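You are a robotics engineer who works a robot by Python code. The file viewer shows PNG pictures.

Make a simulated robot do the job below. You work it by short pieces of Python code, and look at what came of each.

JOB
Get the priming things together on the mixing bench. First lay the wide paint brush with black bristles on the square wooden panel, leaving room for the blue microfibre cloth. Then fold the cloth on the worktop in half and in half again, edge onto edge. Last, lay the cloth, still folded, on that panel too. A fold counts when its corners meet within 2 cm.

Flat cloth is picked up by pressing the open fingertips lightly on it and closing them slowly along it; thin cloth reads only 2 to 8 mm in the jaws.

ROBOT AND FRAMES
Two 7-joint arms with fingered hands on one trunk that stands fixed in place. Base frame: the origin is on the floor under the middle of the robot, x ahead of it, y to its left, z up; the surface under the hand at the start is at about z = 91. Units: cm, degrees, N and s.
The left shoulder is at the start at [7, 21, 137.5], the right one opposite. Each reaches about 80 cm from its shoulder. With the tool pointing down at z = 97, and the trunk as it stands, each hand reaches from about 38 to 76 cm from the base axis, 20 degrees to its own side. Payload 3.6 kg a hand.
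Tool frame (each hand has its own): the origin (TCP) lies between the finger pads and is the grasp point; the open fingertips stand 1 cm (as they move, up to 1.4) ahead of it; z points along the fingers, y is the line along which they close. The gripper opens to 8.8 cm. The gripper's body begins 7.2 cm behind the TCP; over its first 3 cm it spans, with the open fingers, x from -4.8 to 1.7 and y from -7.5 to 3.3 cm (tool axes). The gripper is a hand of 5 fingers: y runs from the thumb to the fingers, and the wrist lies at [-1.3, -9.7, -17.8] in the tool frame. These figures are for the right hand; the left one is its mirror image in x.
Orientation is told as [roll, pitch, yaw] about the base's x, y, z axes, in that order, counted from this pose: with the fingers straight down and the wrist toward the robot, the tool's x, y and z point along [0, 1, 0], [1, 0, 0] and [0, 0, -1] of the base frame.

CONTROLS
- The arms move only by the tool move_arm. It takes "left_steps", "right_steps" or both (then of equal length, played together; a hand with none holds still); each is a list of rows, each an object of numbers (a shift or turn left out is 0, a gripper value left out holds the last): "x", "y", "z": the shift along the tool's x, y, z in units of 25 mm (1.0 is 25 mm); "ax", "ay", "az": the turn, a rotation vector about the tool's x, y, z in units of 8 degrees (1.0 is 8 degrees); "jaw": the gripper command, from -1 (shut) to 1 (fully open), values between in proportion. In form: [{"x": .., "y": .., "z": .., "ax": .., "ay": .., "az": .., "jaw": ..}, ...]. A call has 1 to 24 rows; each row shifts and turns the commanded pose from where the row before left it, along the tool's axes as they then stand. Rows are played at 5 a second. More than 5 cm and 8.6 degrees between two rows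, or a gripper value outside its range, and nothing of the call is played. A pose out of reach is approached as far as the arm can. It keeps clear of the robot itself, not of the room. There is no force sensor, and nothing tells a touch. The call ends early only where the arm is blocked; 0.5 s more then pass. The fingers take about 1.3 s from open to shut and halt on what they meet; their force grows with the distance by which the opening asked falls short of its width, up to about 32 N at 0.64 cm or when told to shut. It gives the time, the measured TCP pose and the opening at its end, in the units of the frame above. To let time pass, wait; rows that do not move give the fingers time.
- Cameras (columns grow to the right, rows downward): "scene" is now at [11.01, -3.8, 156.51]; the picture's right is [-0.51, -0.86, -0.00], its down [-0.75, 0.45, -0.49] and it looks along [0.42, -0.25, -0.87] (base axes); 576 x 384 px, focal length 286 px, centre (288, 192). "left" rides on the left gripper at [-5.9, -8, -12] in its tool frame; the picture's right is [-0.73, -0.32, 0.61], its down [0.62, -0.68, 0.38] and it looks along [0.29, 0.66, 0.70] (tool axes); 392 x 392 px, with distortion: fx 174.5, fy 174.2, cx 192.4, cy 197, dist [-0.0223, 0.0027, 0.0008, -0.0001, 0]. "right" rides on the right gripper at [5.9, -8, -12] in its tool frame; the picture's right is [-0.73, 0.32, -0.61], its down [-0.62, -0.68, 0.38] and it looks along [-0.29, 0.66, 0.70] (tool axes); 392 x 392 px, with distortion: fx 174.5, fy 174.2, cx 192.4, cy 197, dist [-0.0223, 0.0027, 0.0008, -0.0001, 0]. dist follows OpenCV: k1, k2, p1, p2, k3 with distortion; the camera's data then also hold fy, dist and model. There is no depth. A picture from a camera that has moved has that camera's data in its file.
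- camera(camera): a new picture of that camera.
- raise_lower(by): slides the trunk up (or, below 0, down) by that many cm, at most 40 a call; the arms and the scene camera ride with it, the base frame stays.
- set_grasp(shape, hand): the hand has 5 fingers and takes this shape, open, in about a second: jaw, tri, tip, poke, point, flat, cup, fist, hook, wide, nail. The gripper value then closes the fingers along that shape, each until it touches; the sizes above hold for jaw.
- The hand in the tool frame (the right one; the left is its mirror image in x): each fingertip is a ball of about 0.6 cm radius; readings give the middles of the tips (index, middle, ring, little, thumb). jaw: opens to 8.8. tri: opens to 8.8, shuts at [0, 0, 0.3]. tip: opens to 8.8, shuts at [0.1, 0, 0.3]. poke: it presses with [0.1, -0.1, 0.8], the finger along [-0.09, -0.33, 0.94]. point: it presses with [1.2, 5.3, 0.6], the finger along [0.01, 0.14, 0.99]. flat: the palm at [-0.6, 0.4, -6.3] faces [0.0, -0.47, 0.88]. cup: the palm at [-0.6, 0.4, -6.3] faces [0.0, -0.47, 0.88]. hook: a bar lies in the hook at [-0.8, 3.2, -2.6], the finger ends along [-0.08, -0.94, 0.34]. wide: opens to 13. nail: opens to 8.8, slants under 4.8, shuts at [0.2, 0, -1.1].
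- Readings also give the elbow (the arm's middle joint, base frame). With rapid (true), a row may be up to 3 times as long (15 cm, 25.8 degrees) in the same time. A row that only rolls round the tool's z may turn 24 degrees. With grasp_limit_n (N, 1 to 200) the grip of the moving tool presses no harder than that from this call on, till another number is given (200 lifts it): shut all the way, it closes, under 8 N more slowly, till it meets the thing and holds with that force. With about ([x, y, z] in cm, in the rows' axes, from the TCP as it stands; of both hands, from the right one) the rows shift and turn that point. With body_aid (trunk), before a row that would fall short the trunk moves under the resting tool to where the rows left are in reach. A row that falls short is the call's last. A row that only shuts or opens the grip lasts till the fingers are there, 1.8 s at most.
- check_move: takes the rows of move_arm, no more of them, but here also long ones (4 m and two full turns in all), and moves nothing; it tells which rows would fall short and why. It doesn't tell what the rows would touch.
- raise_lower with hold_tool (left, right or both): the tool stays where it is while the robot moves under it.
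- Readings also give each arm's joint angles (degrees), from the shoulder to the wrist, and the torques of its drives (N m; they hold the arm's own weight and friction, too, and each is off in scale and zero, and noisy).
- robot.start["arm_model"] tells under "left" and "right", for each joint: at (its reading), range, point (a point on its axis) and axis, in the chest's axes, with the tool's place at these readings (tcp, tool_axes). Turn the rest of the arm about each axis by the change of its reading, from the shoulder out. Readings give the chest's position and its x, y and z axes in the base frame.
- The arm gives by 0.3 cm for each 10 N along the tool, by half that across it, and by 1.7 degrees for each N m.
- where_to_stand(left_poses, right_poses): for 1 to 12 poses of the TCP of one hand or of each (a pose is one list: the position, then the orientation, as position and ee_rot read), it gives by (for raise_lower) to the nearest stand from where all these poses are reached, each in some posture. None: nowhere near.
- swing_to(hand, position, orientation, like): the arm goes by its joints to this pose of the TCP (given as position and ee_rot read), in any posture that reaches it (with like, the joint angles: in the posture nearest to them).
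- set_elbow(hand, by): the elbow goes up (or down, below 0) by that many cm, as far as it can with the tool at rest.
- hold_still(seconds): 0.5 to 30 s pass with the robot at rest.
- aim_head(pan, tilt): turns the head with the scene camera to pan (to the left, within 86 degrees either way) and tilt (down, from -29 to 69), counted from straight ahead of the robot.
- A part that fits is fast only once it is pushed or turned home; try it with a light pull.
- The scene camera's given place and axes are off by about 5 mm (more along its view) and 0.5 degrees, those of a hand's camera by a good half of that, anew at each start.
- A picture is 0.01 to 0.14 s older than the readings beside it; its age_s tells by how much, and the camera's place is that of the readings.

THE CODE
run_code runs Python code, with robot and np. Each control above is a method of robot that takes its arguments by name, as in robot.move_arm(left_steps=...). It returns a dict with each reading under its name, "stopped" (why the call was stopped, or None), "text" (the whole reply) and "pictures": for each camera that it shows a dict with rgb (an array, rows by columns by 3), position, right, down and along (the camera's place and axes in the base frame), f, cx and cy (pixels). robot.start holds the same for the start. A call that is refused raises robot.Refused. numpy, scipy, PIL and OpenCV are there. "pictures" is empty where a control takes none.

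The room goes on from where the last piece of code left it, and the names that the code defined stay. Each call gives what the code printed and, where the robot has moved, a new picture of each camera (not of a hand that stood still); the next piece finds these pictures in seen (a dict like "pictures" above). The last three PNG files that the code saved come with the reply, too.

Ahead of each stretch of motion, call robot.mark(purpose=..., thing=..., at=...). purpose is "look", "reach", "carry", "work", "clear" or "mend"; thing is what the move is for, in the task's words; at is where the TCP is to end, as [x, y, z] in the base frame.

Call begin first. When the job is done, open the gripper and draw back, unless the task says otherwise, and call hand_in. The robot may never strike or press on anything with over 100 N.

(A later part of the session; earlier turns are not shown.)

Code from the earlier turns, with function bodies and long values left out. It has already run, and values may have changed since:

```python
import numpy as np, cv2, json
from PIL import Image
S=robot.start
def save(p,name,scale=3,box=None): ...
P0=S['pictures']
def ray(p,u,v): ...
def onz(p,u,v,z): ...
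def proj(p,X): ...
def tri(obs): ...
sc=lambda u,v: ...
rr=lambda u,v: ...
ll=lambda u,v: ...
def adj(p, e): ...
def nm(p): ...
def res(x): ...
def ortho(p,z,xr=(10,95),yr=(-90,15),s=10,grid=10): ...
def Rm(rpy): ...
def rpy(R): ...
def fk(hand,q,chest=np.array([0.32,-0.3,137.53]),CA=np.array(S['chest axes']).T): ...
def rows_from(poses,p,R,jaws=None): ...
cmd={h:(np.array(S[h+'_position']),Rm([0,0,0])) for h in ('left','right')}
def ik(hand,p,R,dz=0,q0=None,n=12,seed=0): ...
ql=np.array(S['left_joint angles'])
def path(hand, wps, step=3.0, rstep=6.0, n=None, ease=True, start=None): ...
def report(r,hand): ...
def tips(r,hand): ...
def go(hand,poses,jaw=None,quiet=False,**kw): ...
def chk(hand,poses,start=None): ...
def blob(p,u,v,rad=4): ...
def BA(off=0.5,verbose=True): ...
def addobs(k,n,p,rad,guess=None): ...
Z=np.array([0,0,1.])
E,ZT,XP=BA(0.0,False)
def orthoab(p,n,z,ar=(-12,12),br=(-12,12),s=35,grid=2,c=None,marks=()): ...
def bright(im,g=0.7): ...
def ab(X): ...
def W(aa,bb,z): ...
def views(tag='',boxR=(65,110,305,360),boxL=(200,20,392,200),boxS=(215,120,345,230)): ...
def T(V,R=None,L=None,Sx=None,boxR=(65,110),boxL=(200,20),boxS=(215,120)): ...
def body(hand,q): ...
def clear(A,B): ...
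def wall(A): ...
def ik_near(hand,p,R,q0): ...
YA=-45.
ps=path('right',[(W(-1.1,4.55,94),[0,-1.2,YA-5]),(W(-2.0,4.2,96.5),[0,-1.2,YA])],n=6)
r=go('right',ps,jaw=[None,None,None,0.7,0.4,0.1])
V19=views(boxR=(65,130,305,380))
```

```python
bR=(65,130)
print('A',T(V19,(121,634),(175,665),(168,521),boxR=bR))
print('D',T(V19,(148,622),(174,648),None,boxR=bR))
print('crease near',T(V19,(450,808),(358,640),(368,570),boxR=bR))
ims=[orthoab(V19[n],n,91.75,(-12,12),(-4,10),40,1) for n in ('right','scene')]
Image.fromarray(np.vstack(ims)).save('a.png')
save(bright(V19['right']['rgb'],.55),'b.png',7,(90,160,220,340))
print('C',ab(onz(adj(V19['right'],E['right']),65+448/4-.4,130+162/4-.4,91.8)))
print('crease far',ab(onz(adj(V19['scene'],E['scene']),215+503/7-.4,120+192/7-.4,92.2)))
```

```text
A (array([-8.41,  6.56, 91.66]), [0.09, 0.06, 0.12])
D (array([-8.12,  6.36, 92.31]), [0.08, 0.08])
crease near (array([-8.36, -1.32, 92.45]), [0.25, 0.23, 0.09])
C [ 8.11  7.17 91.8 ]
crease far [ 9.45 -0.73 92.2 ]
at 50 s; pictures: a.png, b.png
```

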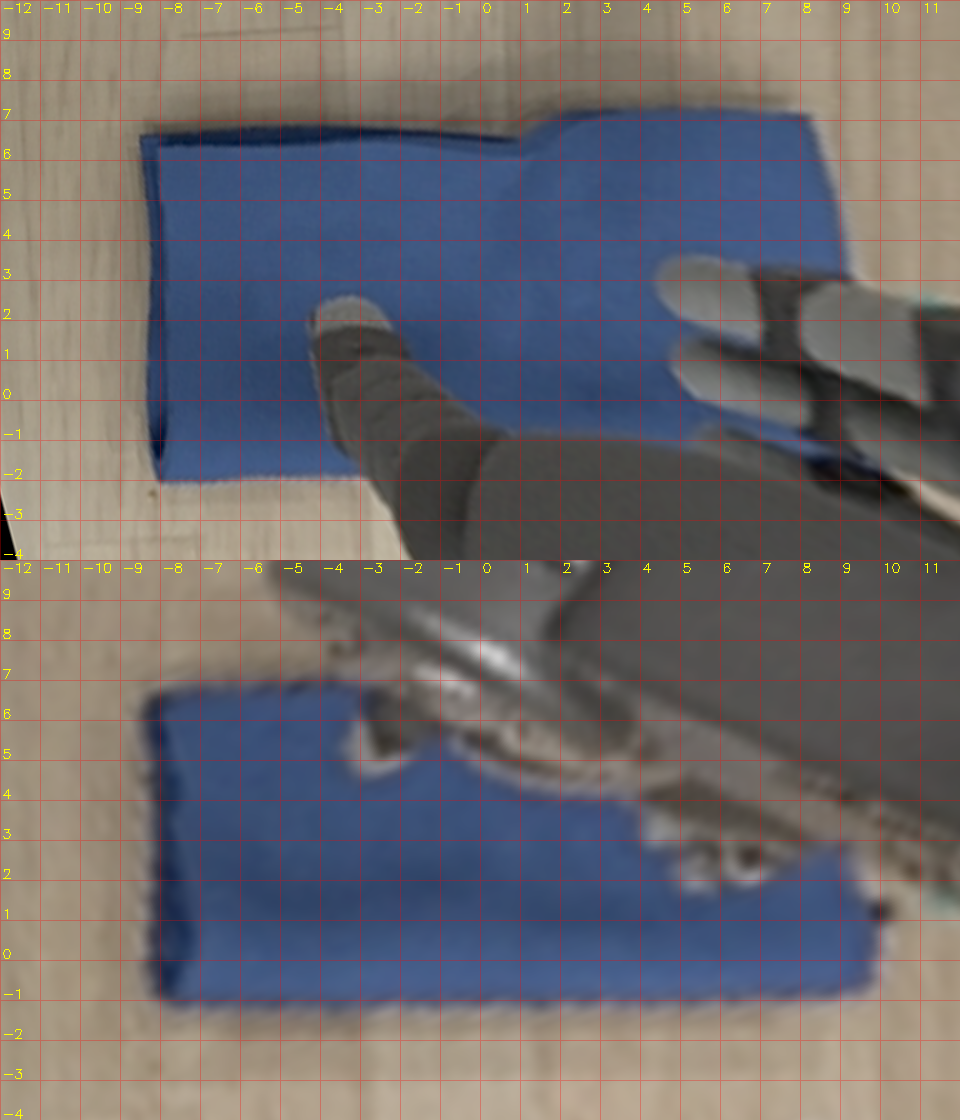

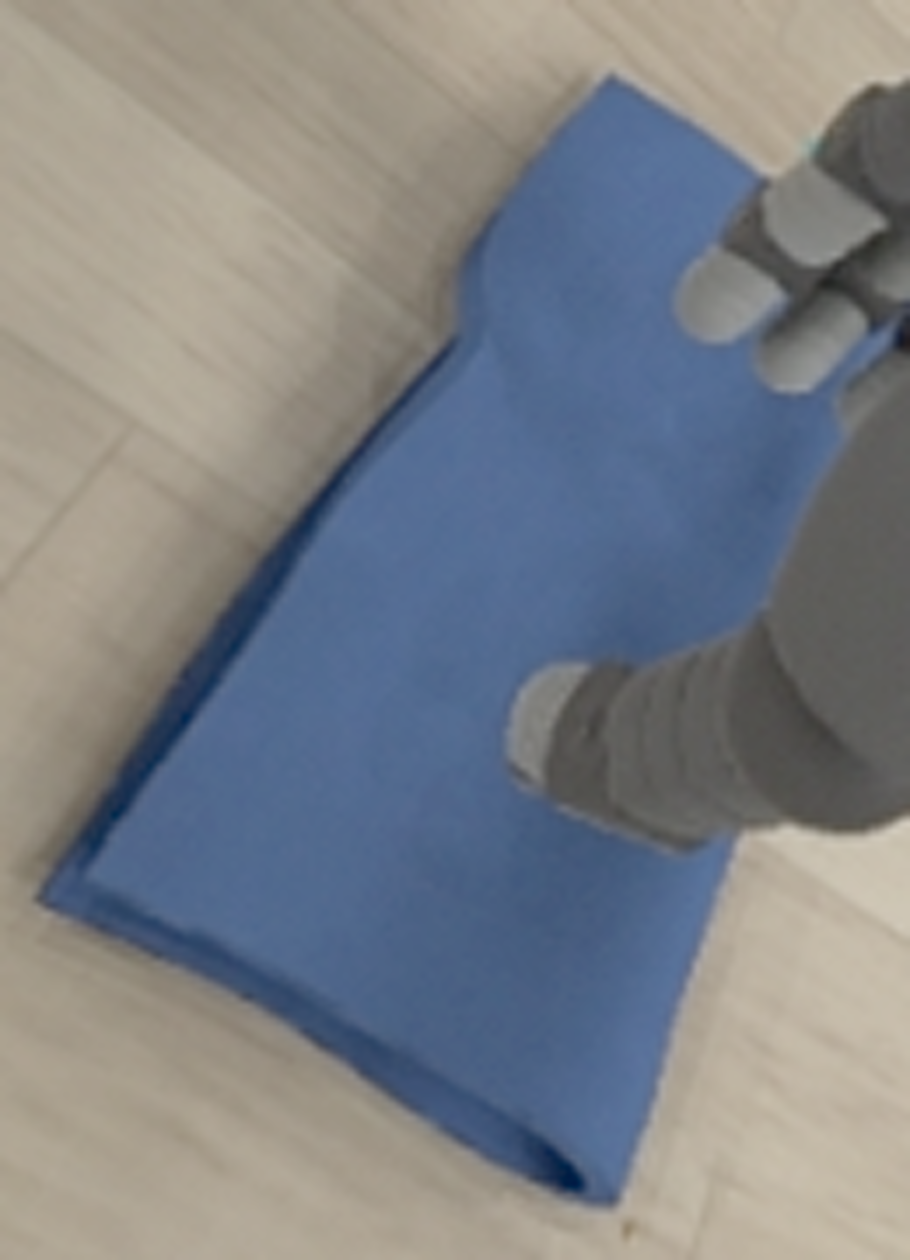

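```python
def camfrom(hand,p_,R_):
    s=1 if hand=='right' else -1
    q=dict(P0[hand]);Rs=Rm(S[hand+'_ee_rot'])
    q['position']=p_+R_@(Rs.T@(P0[hand]['position']-np.array(S[hand+'_position'])))
    for k in ('right','down','along'): q[k]=R_@Rs.T@P0[hand][k]
    return q
q2,e=ik_near('right',W(-6.8,3.1,92.3),Rm([0,-5,YA]),np.array(r['right_joint angles']));print(q2.round(),e)
q3,e=ik_near('right',W(-6.8,3.1,95),Rm([0,-5,YA]),q2);print(q3.round(),e)
RB=body('right',q2)+body('right',q3)
for d5 in (20,25,30,40):
  for d7 in (-30,0,12):
    q=ql+[0,0,0,0,d5,3,d7];p_,R_,J=fk('left',q);B=body('left',q)
    print(d5,d7,p_.round(0),rpy(R_).round(0),'cam',B[5][0].round(0),'clear',round(clear(B,RB),1),proj(camfrom('left',p_,R_),[W(4,3,92),[30,-36,93.5]]).round())
```

```text
[  80.   17. -136.   99.   42.  -81.  153.] 0.0015932333213872344
[  86.   17. -137.  104.   45.  -81.  154.] 0.0004462180748025828
20 -30 [ 24.   3. 106.] [26. 17. -9.] cam [ 17.  -7. 117.] clear 4.2 [[ 199.  -17.]
 [ 751. -861.]]
20 0 [ 25.   1. 106.] [12.  9. 14.] cam [ 20.  -8. 118.] clear 5.6 [[  323.   -25.]
 [ 4190. -2090.]]
20 12 [ 25.   1. 106.] [ 6.  7. 24.] cam [ 22.  -8. 118.] clear 6.3 [[ 3.750e+02 -5.000e+00]
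 [ 5.253e+03 -1.308e+03]]
25 -30 [ 23.   4. 107.] [29. 19. -5.] cam [ 17.  -6. 116.] clear 5.6 [[  197.   -62.]
 [ 3811. -7013.]]
25 0 [ 24.   3. 106.] [16. 10. 18.] cam [ 21.  -8. 117.] clear 7.0 [[ 3.55000e+02 -8.10000e+01]
 [ 2.28817e+05 -1.33860e+05]]
25 12 [ 24.   2. 106.] [10.  7. 28.] cam [ 22.  -8. 118.] clear 7.8 [[ 4.24000e+02 -6.00000e+01]
 [ 3.72173e+05 -1.12653e+05]]
30 -30 [ 22.   5. 107.] [32. 21. -0.] cam [ 17.  -6. 116.] clear 7.0 [[ 1.95000e+02 -1.22000e+02]
 [ 3.18385e+05 -6.60882e+05]]
30 0 [ 23.   4. 106.] [20. 10. 22.] cam [ 21.  -7. 117.] clear 8.5 [[ 4.07000000e+02 -1.74000000e+02]
 [-1.99362416e+08  1.18356532e+08]]
30 12 [ 23.   4. 106.] [14.  8. 32.] cam [ 22.  -7. 118.] clear 7.9 [[ 5.1600000e+02 -1.5900000e+02]
 [-6.1281110e+07  1.8592225e+07]]
40 -30 [ 20.   8. 108.] [39. 24.  9.] cam [ 17.  -5. 116.] clear 9.9 [[   184.   -438.]
 [-11502.  25915.]]
40 0 [ 20.   6. 107.] [27. 11. 30.] cam [ 20.  -6. 116.] clear 9.4 [[ 1835. -2673.]
 [-1537.  1222.]]
40 12 [ 21.   6. 107.] [21.  7. 39.] cam [ 22.  -6. 117.] clear 8.1 [[ 6433. -6614.]
 [-1562.   707.]]
at 50 s; pictures: none, as the robot has not moved
```

```python
q=ql+[0,0,0,0,30,3,0];p_,R_,J=fk('left',q)
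robot.mark(purpose='clear',thing='blue microfibre cloth',at=[float(v) for v in p_])
rl=robot.swing_to(hand='left',position=[float(v) for v in p_],orientation=[float(v) for v in rpy(R_)],like=[float(v) for v in q])
cmd['left']=(p_,R_);report(rl,'left')
YA=-46.5
tp=W(-6.55,3.05,0)
ps=path('right',[(W(-5,3.4,95.8),[0,-3.5,YA]),(tp+Z*94.2,[0,-5.5,YA])],step=1.5)
o=chk('right',ps+[(tp+Z*92.2,Rm([0,-5.5,YA]))])
if o['text'].startswith('every row'):
    robot.mark(purpose='reach',thing='blue microfibre cloth',at=[float(v) for v in tp+Z*92.2])
    r=go('right',ps,jaw=-0.05)
    print(ab(tips(r,'right')))
    V20=views(boxR=(65,110,305,360),boxL=(200,0,392,180))
```

```text
t 52.1 stopped None
  position [22.62, 4.05, 106.39]
  ee_rot [19.7, 10.4, 21.9]
  opening 8.78
  fingertips [[-0.51, 4.9, 0.2], [0.9, 4.98, 0.34], [2.28, 5.02, -0.08], [3.53, 4.85, -1.64], [0.08, -5.06, 0.14]]
  joint angles [107.2, -14.7, -125.6, 133.5, 84.6, -80.3, 157.8]
  joint torques [9.58, 0.0, 3.45, 0.5, 0.15, -0.4, -0.07]
  elbow [35.25, 11.09, 144.59]
  cmd [ 22.62   4.05 106.42] [19.7 10.4 22.2] chest [0.32, -0.05, 137.51]
every row is in reach
right fingertips at the last pose, as now bent (base frame): [[48.3, -17.2, 92.2], [47.3, -18.1, 92.2], [46.4, -19.1, 92.4], [45.4, -20.0, 93.5], [43.8, -13.1, 91.7]]
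t 53.8 stopped None
  position [45.83, -15.45, 94.28]
  ee_rot [-0.1, -5.3, -46.5]
  opening 4.29
  fingertips [[0.54, 2.71, 0.34], [-0.91, 2.74, 0.26], [-2.28, 2.68, 0.12], [-3.62, 2.95, -0.96], [-0.06, -2.87, 0.22]]
  joint angles [85.4, 15.8, -138.3, 102.6, 46.0, -81.0, 155.8]
  joint torques [16.6, -0.01, 3.07, 0.26, -0.34, -0.41, -0.09]
  elbow [36.88, -27.48, 133.21]
  cmd [ 46.01 -15.38  94.2 ] [  0.   -5.5 -46.5] chest [0.49, -0.14, 137.52]
[[-3.91  3.49 94.19]
 [-3.84  2.05 94.28]
 [-3.87  0.67 94.41]
 [-3.67 -0.66 95.51]
 [-9.45  2.73 93.8 ]]
at 54 s; pictures: scene, right, left, a.png, b.png, c.png
```

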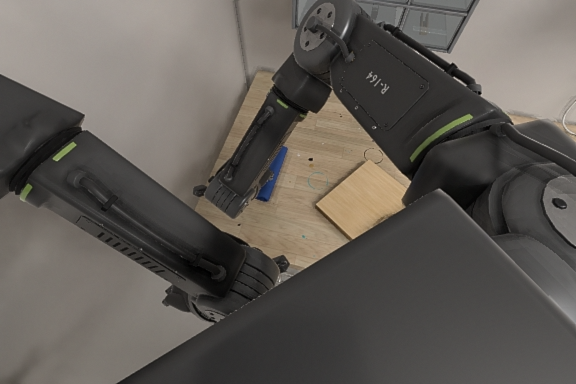

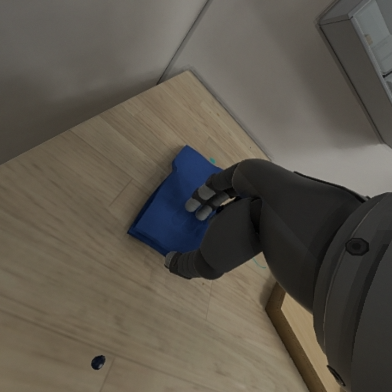

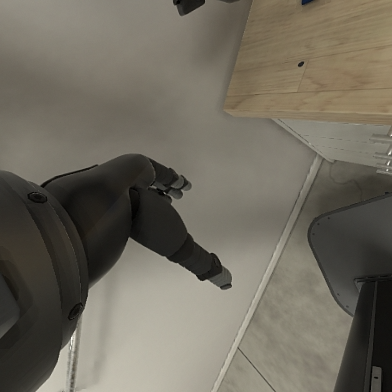

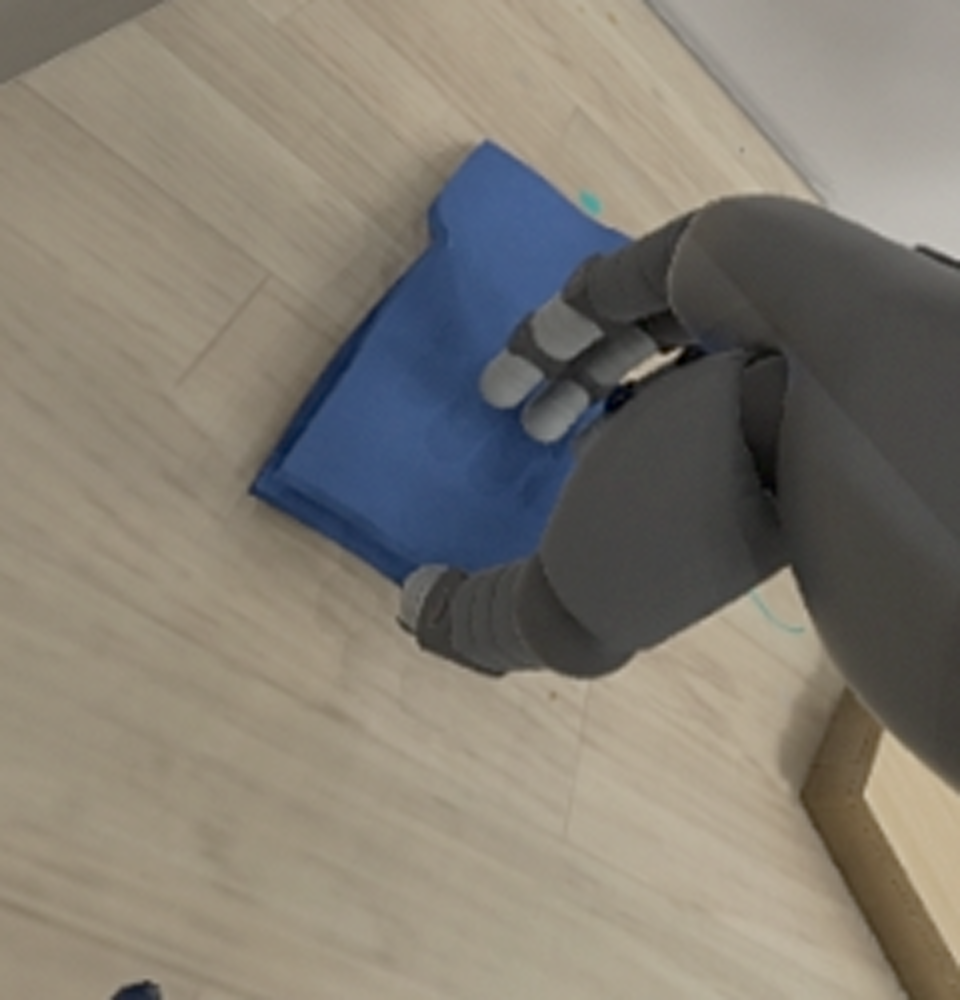

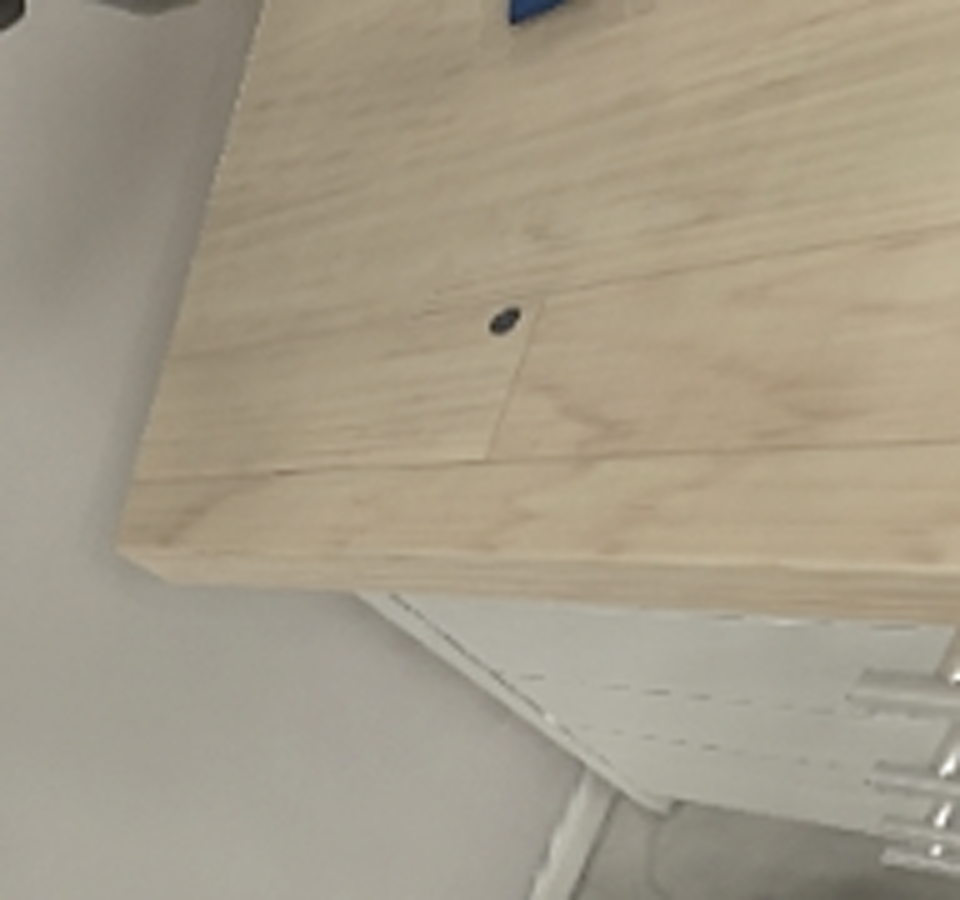

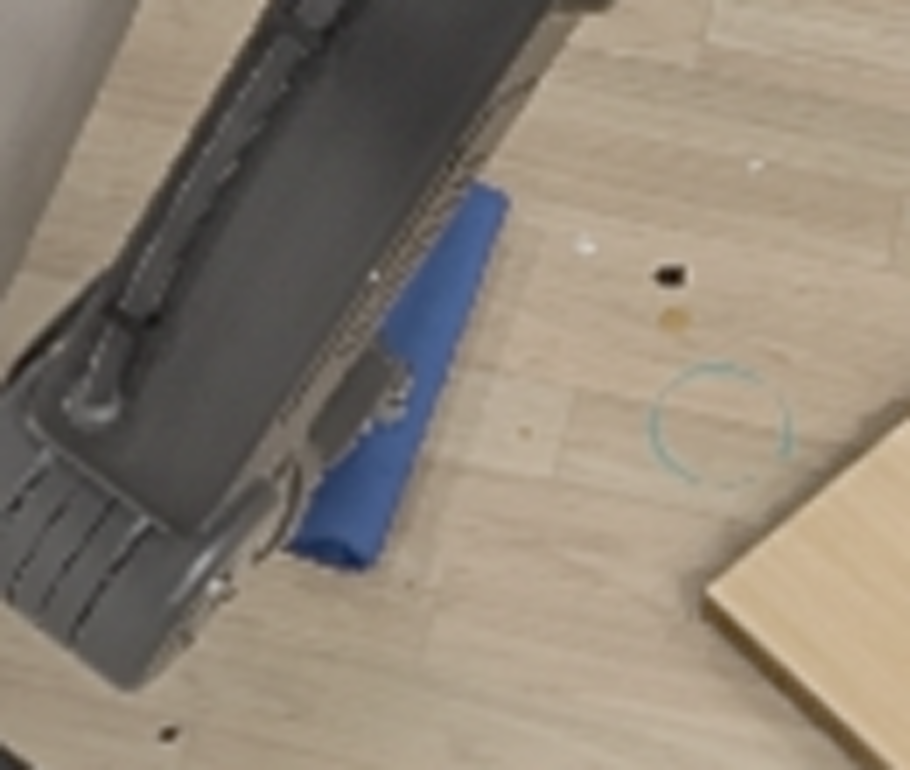

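```python
ps=path('right',[(W(-6.5,3.1,92.1),[0,-7,YA])],step=0.7)
o=chk('right',ps)
if o['text'].startswith('every row'):
    r=go('right',ps)
    print(ab(tips(r,'right')))
    V21=views(boxR=(95,130,275,330))
    Image.fromarray(np.vstack([orthoab(V['right'],'right',91.75,(-12,12),(-4,10),40,1,marks=tips(r,'right')) for V in (V20,V21)])).save('b.png')
```

```text
every row is in reach
right fingertips at the last pose, as now bent (base frame): [[48.2, -17.0, 92.2], [47.2, -17.9, 92.2], [46.1, -18.9, 92.4], [45.3, -19.8, 93.5], [44.1, -13.3, 91.6]]
t 55.1 stopped None
  position [45.96, -15.31, 92.25]
  ee_rot [-0.1, -6.9, -46.4]
  opening 4.2
  fingertips [[0.54, 2.71, 0.34], [-0.91, 2.74, 0.26], [-2.28, 2.68, 0.12], [-3.62, 2.95, -0.96], [0.0, -2.73, 0.21]]
  joint angles [81.9, 14.1, -138.7, 98.6, 44.1, -81.3, 156.4]
  joint torques [14.71, 0.02, 2.17, 0.7, 0.04, 0.0, -0.12]
  elbow [36.59, -26.57, 131.2]
  cmd [ 46.08 -15.39  92.1 ] [ -0.   -7.  -46.5] chest [0.25, -0.14, 137.52]
[[-3.92  3.69 92.24]
 [-3.86  2.24 92.32]
 [-3.89  0.87 92.46]
 [-3.71 -0.46 93.56]
 [-9.32  2.98 91.71]]
at 55 s; pictures: scene, right, a.png, c.png, b.png
```

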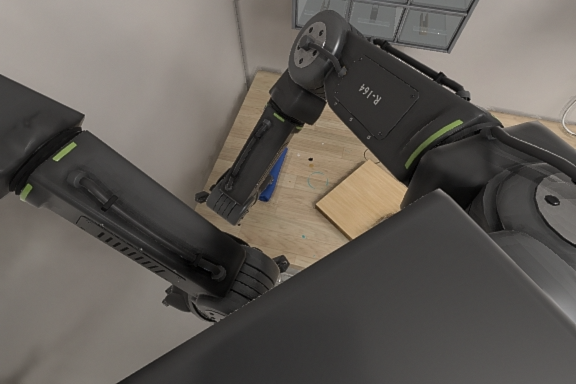

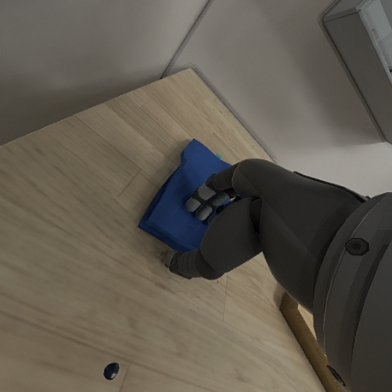

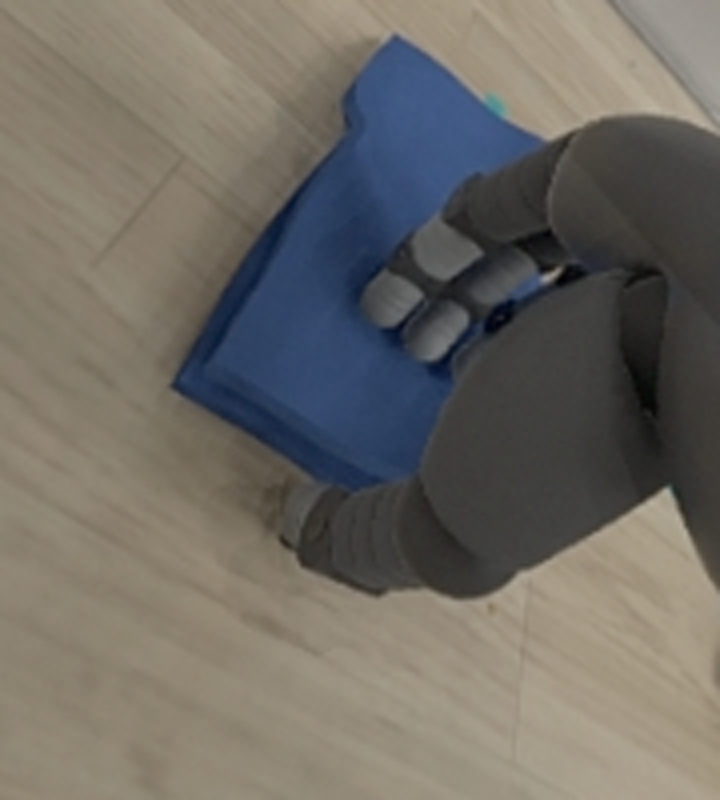

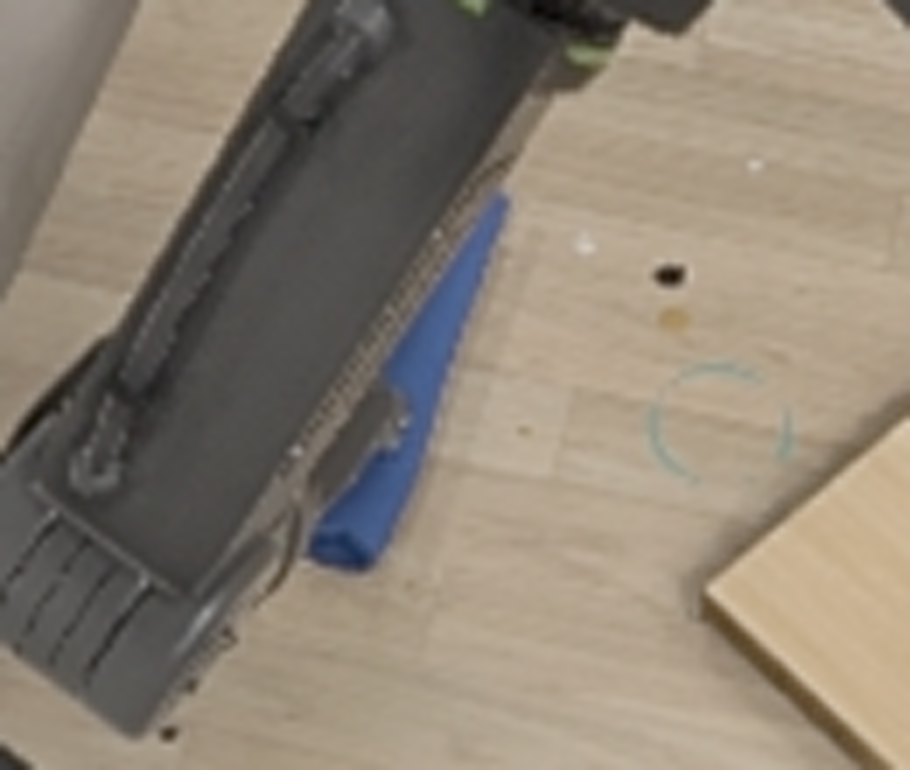

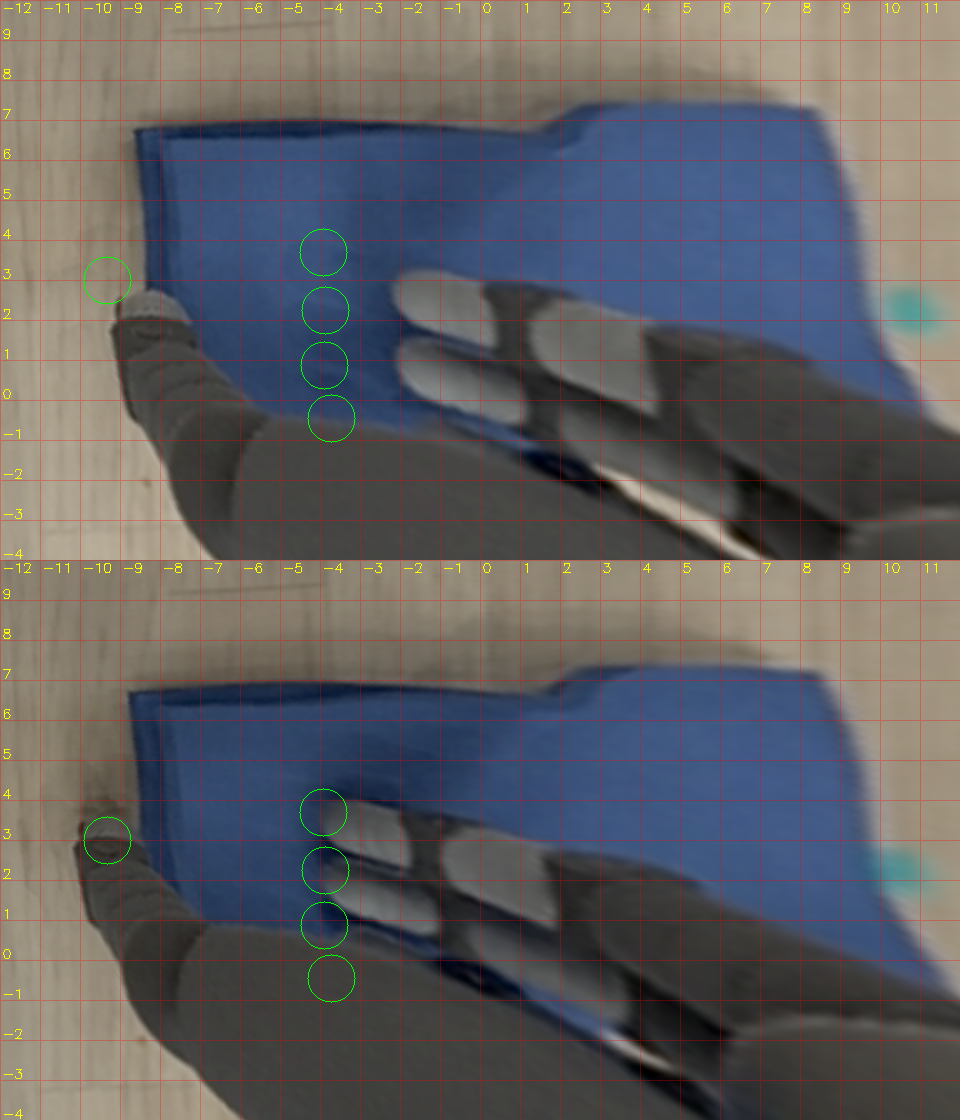

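```python
robot.mark(purpose='work',thing='blue microfibre cloth',at=[float(v) for v in W(-5.3,3.1,91.95)])
Rr=Rm([0,-7,YA])
ps=[(W(-6.5+0.17*i,3.1,92.1-0.025*i),Rr) for i in range(1,6)]
r=go('right',ps,jaw=[-0.05-0.08*i for i in range(1,6)])
print(ab(tips(r,'right')))
def viewR(box=(110,130,260,300),sc=6):
    out={n:robot.camera(camera=n)['pictures'][n] for n in ('right','scene')}
    save(bright(out['right']['rgb'],.6),'a.png',sc,box);save(bright(out['scene']['rgb']),'c.png',7,(215,120,345,230));return out
V22=viewR()
```

```text
t 56.7 stopped None
  position [46.54, -15.99, 92.06]
  ee_rot [-0.1, -7.0, -46.4]
  opening 1.79
  fingertips [[0.56, 1.29, 0.31], [-0.95, 1.5, 0.28], [-2.33, 1.2, -0.08], [-3.57, 1.36, -0.95], [0.02, -1.05, 0.1]]
  joint angles [82.0, 14.8, -139.0, 97.8, 43.6, -80.5, 155.6]
  joint torques [13.47, -0.42, 2.27, 0.16, 0.1, 0.22, -0.02]
  elbow [36.64, -26.95, 131.28]
  cmd [ 46.65 -16.02  91.98] [  0.   -7.  -46.5] chest [0.22, -0.13, 137.51]
[[-4.44  3.64 91.91]
 [-4.19  2.14 91.97]
 [-4.49  0.75 92.29]
 [-4.4  -0.48 93.17]
 [-6.77  3.03 91.83]]
at 57 s; pictures: scene, right, a.png, c.png
```

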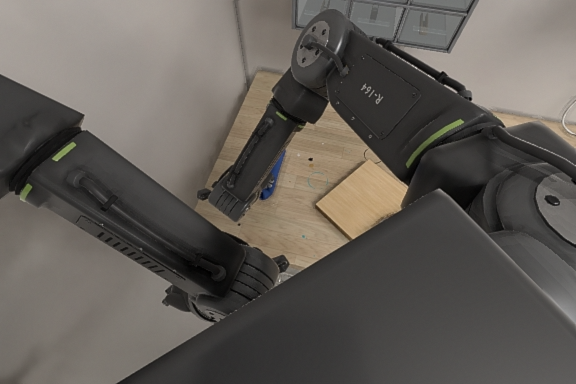

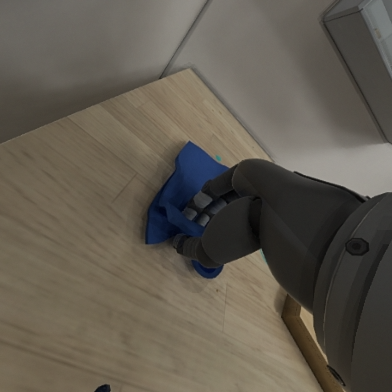

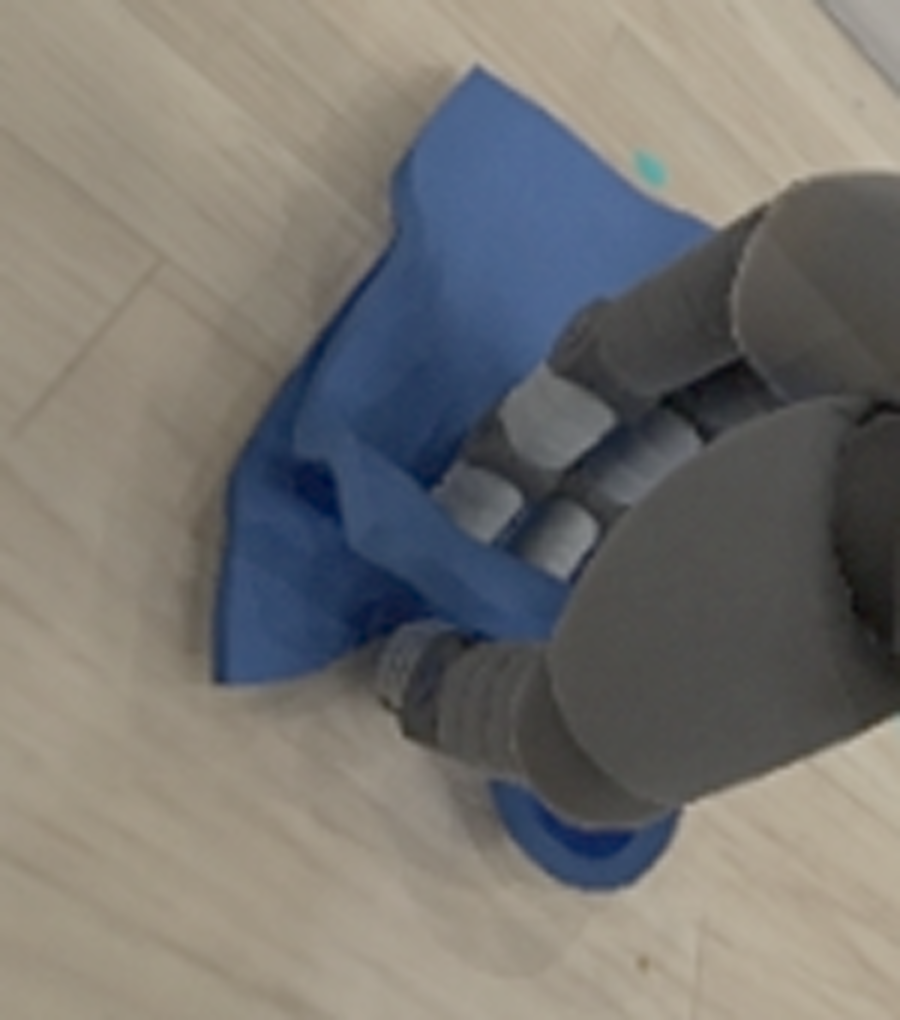

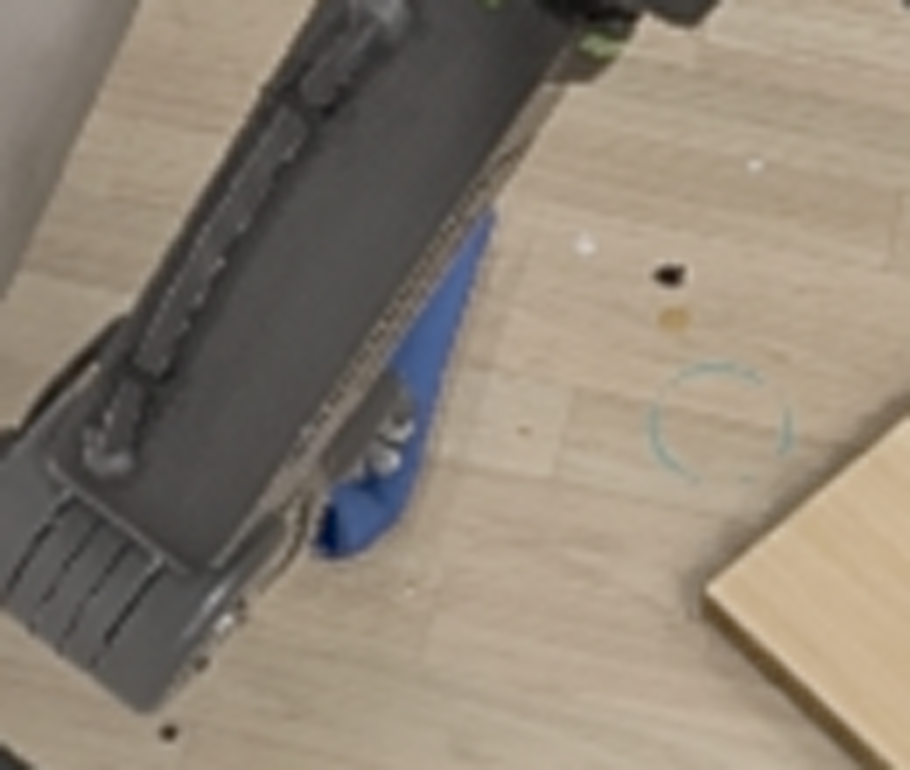

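```python
ps=[(W(-5.65+0.08*i,3.1,91.98),Rr) for i in range(1,6)]
r=go('right',ps,jaw=[-0.56,-0.67,-0.78,-0.89,-1.])
print(ab(tips(r,'right')))
V23=viewR(); save(bright(V23['right']['rgb'],.6),'b.png',6,(110,130,260,300))
r=go('right',path('right',[(W(-4.9,3.1,93.6),[0,-4,YA]),(W(-4.0,3.05,95.5),[0,2,YA])],step=0.9))
print(ab(tips(r,'right')))
V24=viewR()
```

```text
t 58.2 stopped None
  position [46.65, -16.16, 92.26]
  ee_rot [-0.1, -7.0, -46.4]
  opening 1.15
  fingertips [[0.51, 1.1, 0.29], [-0.93, 1.21, 0.23], [-2.29, 0.81, -0.02], [-3.61, 0.97, -0.98], [-0.04, -0.66, 0.09]]
  joint angles [82.1, 15.2, -139.0, 97.6, 43.5, -80.0, 155.1]
  joint torques [14.3, -0.11, 2.18, -0.73, -0.04, -0.04, -0.04]
  elbow [36.44, -27.06, 131.55]
  cmd [ 46.91 -16.32  91.98] [  0.   -7.  -46.5] chest [0.2, -0.12, 137.51]
[[-4.43  3.56 92.11]
 [-4.29  2.12 92.18]
 [-4.67  0.75 92.38]
 [-4.59 -0.57 93.36]
 [-6.19  2.95 92.09]]
t 59.9 stopped None
  position [47.55, -17.27, 95.73]
  ee_rot [0.0, 2.1, -46.6]
  opening 0.97
  fingertips [[0.51, 1.1, 0.29], [-0.93, 1.21, 0.23], [-2.3, 0.77, 0.07], [-3.59, 0.84, -0.95], [0.02, -0.48, 0.11]]
  joint angles [89.5, 22.9, -136.9, 103.1, 49.2, -72.1, 147.4]
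  joint torques [17.19, -0.31, 3.12, 0.01, -0.37, -0.32, -0.02]
  elbow [36.05, -31.03, 135.31]
  cmd [ 47.71 -17.29  95.5 ] [  0.    2.  -46.5] chest [0.5, -0.18, 137.47]
[[-3.04  3.48 95.4 ]
 [-2.89  2.05 95.46]
 [-3.29  0.66 95.63]
 [-3.14 -0.62 96.65]
 [-4.6   2.95 95.64]]
at 60 s; pictures: scene, right, b.png, a.png, c.png
```

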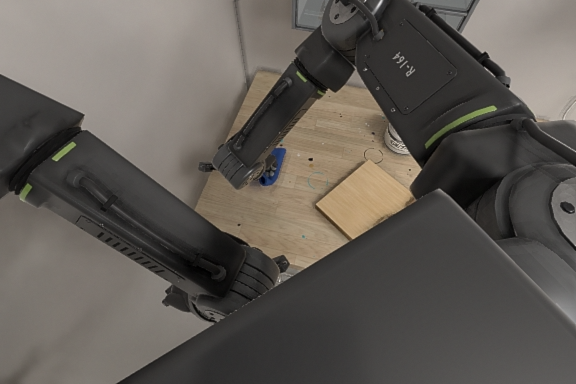

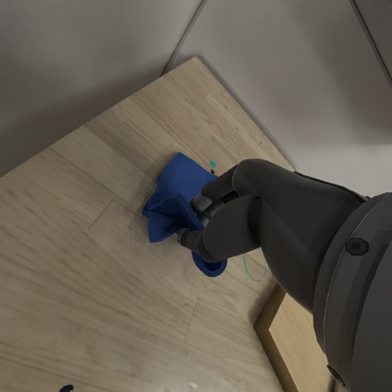

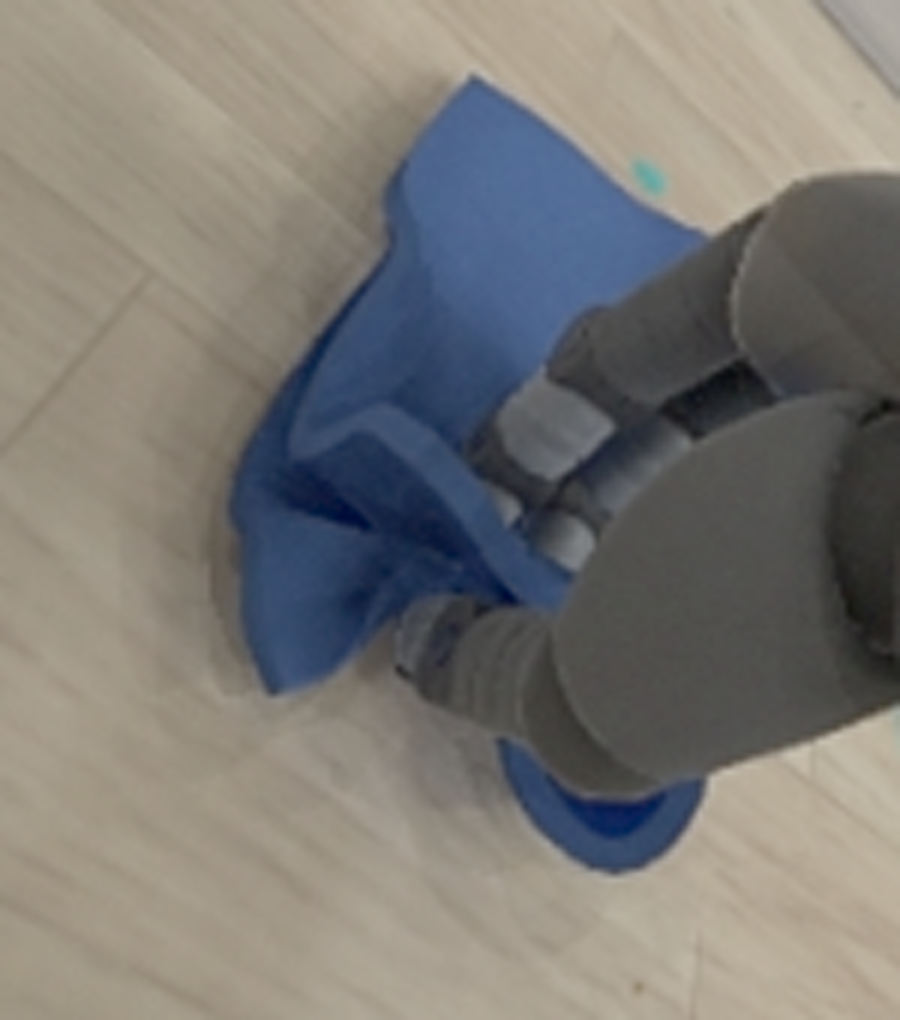

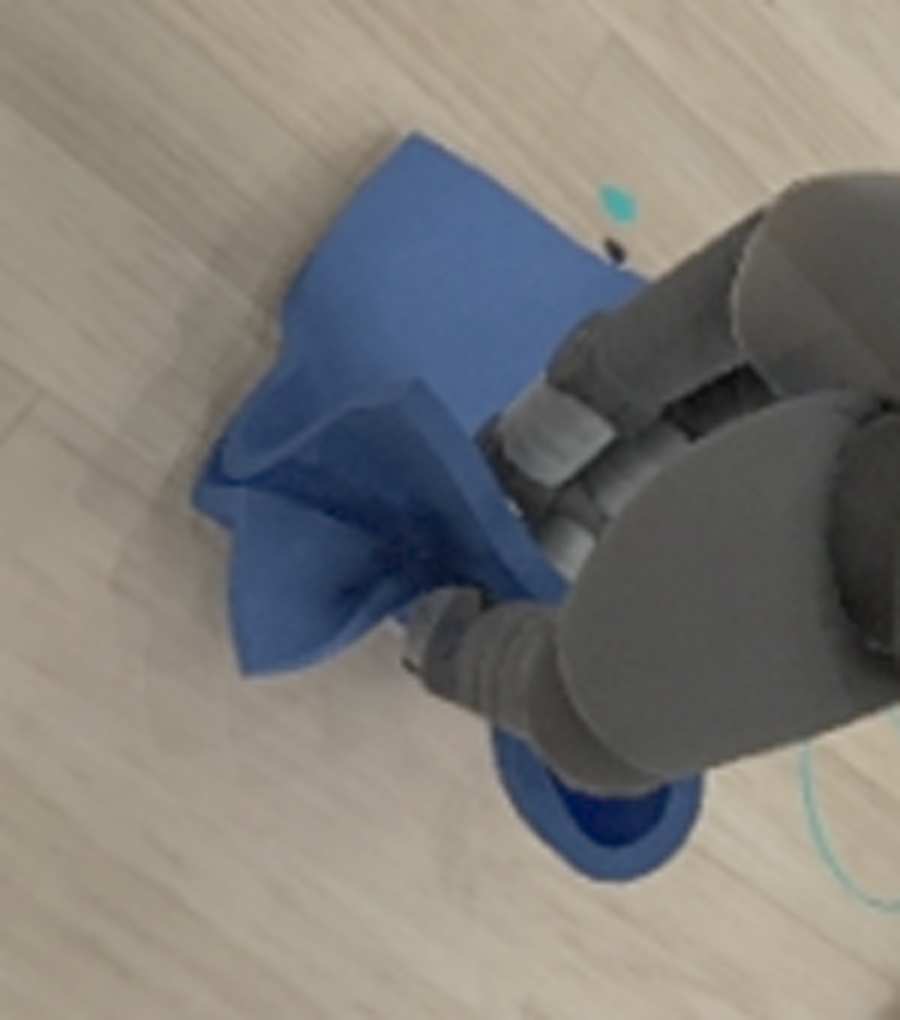

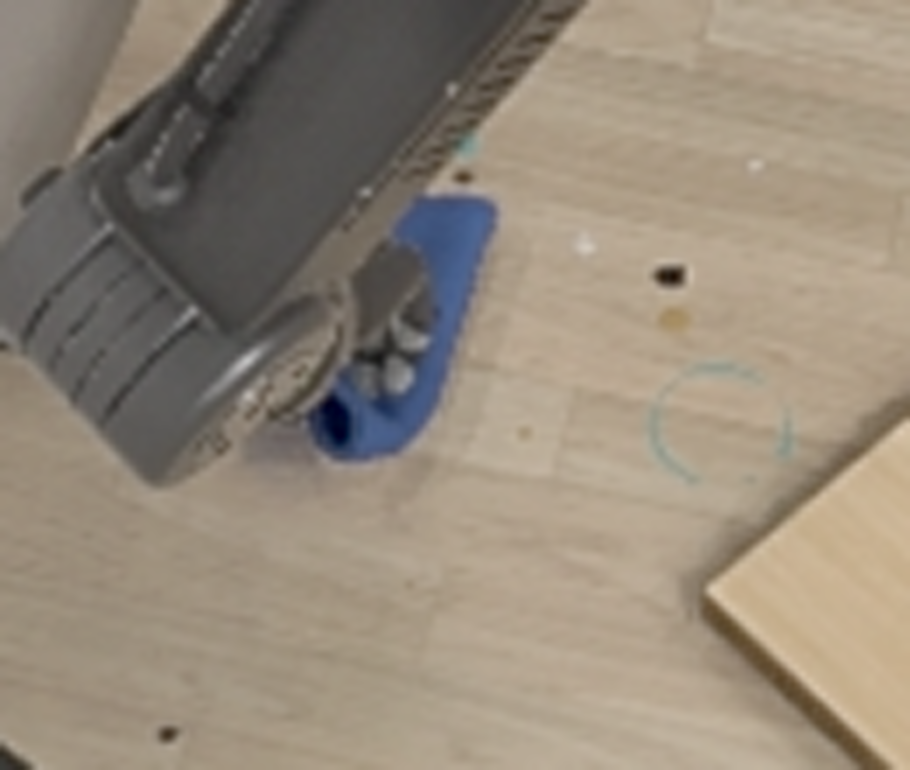

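```python
print('C',ab(onz(adj(V24['right'],E['right']),110+413/6-.4,130+131/6-.4,91.9)),'crease far',ab(onz(adj(V24['scene'],E['scene']),215+497/7-.4,120+203/7-.4,92.2)))
robot.mark(purpose='work',thing='blue microfibre cloth',at=[float(v) for v in W(4.8,3.2,95.2)])
ps=path('right',[(W(-1.0,3.1,97.6),[0,17,YA]),(W(2.6,3.2,97.0),[0,33,YA+2])],step=1.0,rstep=4)
o=chk('right',ps+[(W(5,3.2,95),Rm([0,46,YA+8]))])
r=go('right',ps)
print(ab(tips(r,'right')))
V25=viewR(box=(100,150,270,330))
```

```text
C [ 7.23  7.45 91.9 ] crease far [ 8.86 -0.66 92.2 ]
every row is in reach
right fingertips at the last pose, as now bent (base frame): [[54.4, -23.8, 94.0], [53.7, -25.0, 94.0], [52.6, -25.9, 94.4], [52.5, -27.5, 95.1], [53.4, -23.6, 95.3]]
t 62.5 stopped None
  position [52.2, -22.12, 96.98]
  ee_rot [0.3, 33.3, -44.2]
  opening 0.84
  fingertips [[0.53, 0.85, 0.28], [-1.04, 1.09, 0.08], [-2.32, 0.77, 0.15], [-3.62, 0.77, -1.02], [-0.05, -0.56, 0.09]]
  joint angles [83.1, 39.3, -117.9, 80.4, 85.1, -57.0, 89.5]
  joint torques [17.08, 0.45, 4.26, -0.69, -0.03, -0.02, -0.06]
  elbow [31.96, -38.51, 133.2]
  cmd [ 52.22 -22.11  97.  ] [  0.   33.  -44.5] chest [0.38, -0.23, 137.43]
[[ 3.12  3.75 96.28]
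 [ 3.53  2.2  96.31]
 [ 3.31  0.9  96.42]
 [ 4.04 -0.36 97.39]
 [ 2.09  3.09 97.21]]
at 62 s; pictures: scene, right, a.png, c.png
```

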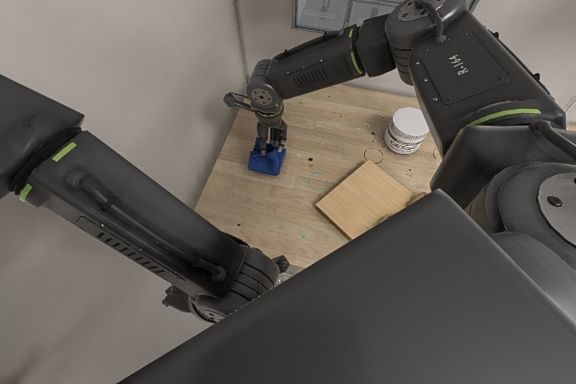

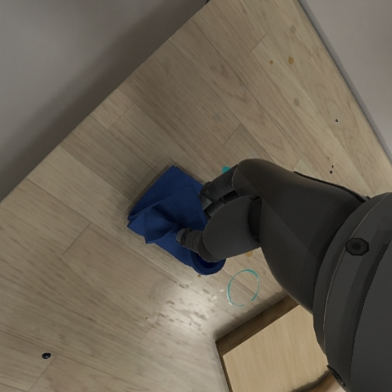

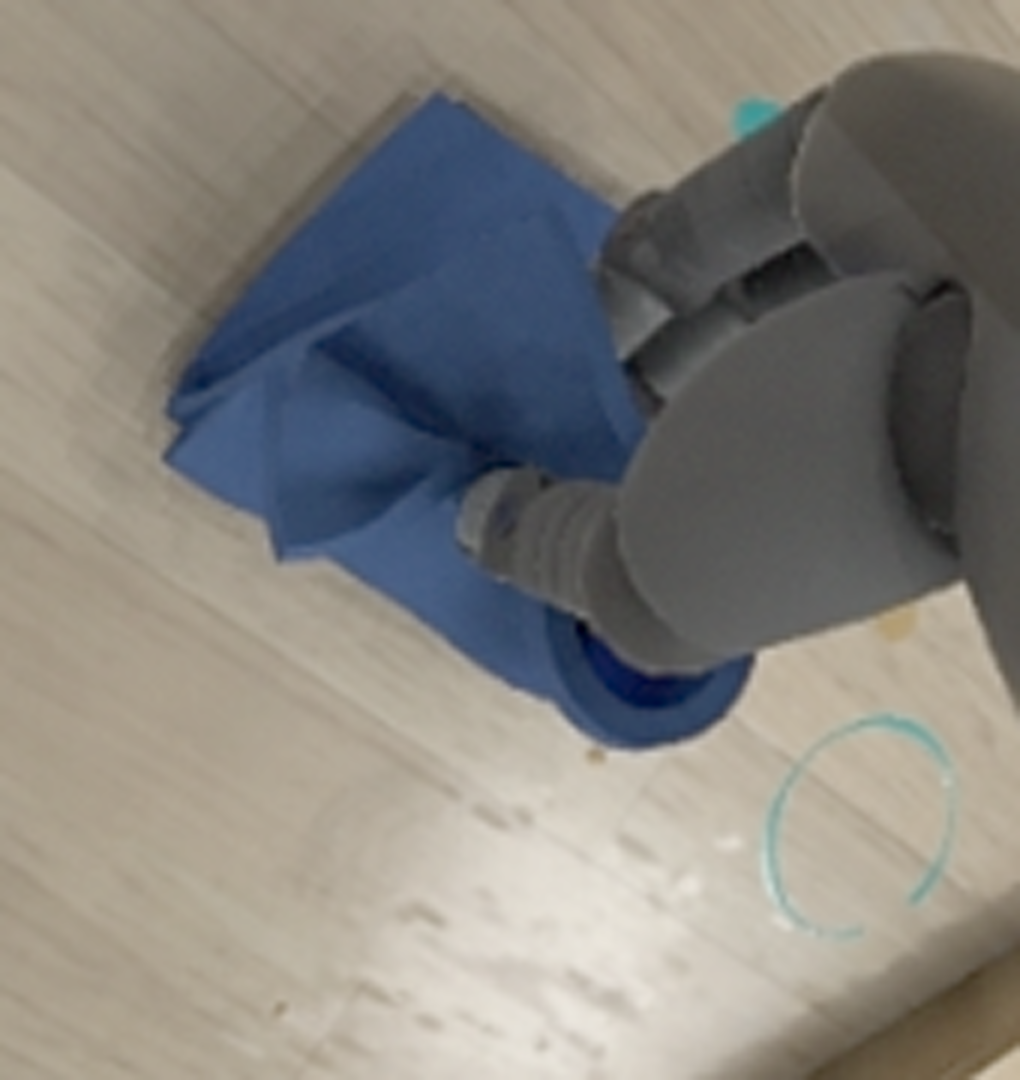

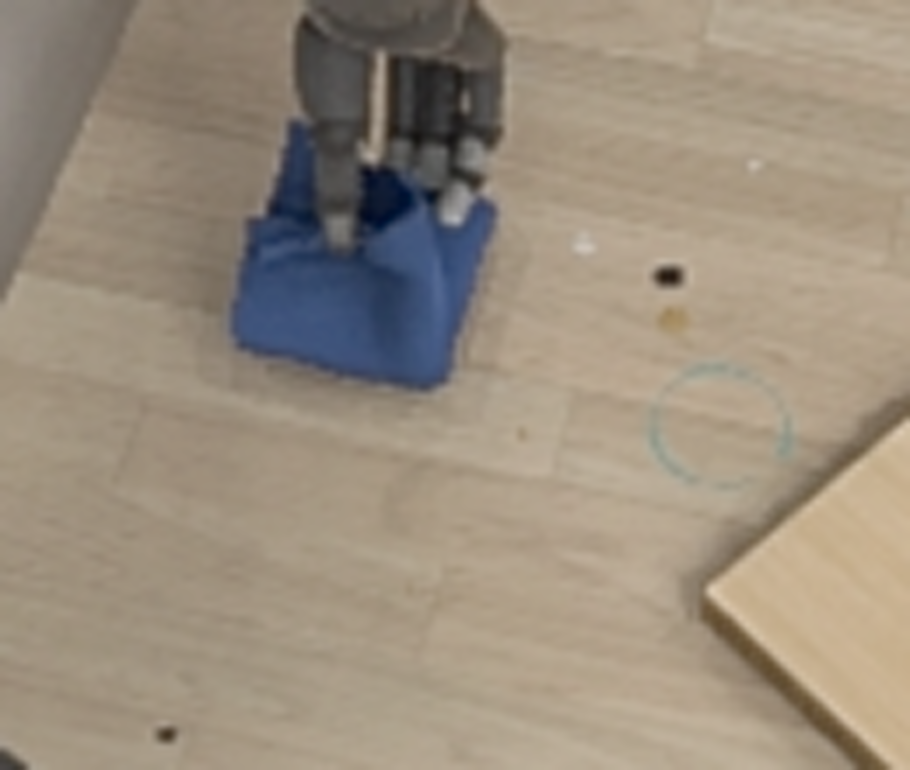

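```python
def T2(V,R,Sx,box=(100,150),sc=6):
    X,e=tri([(adj(V['right'],E['right']),box[0]+R[0]/sc-.42,box[1]+R[1]/sc-.42),(adj(V['scene'],E['scene']),215+Sx[0]/7-.43,120+Sx[1]/7-.43)]);return ab(X),e
def Zr(V,R,z,box=(100,150),sc=6): return ab(onz(adj(V['right'],E['right']),box[0]+R[0]/sc-.42,box[1]+R[1]/sc-.42,z))
def Zs(V,Sx,z): return ab(onz(adj(V['scene'],E['scene']),215+Sx[0]/7-.43,120+Sx[1]/7-.43,z))
print('fold left',T2(V25,(163,460),(238,343)))
print('A',T2(V25,(279,560),(250,222)))
print('D',T2(V25,(543,205),(294,122)))
print('C',Zr(V25,(440,92),91.9),'B',Zr(V25,(462,100),91.5))
print('fold right',Zs(V25,(440,388),92.2),'crease far',Zs(V25,(497,208),92.2))
Image.fromarray(np.vstack([orthoab(V25[n],n,92.1,(-6,12),(-4,10),45,1) for n in ('right','scene')])).save('b.png')
save(bright(V25['right']['rgb'],.5),'a.png',10,(120,160,220,280))
```

```text
fold left (array([-0.87,  6.64, 92.84]), [0.08, 0.08])
A (array([ 0.17,  5.75, 99.39]), [0.06, 0.06])
D (array([ 5.45,  6.09, 98.65]), [0.03, 0.03])
C [ 7.23  7.5  91.9 ] B [ 7.53  7.06 91.5 ]
fold right [-7.00e-02 -1.22e+00  9.22e+01] crease far [ 8.67 -0.74 92.2 ]
at 62 s; pictures: b.png, a.png
```

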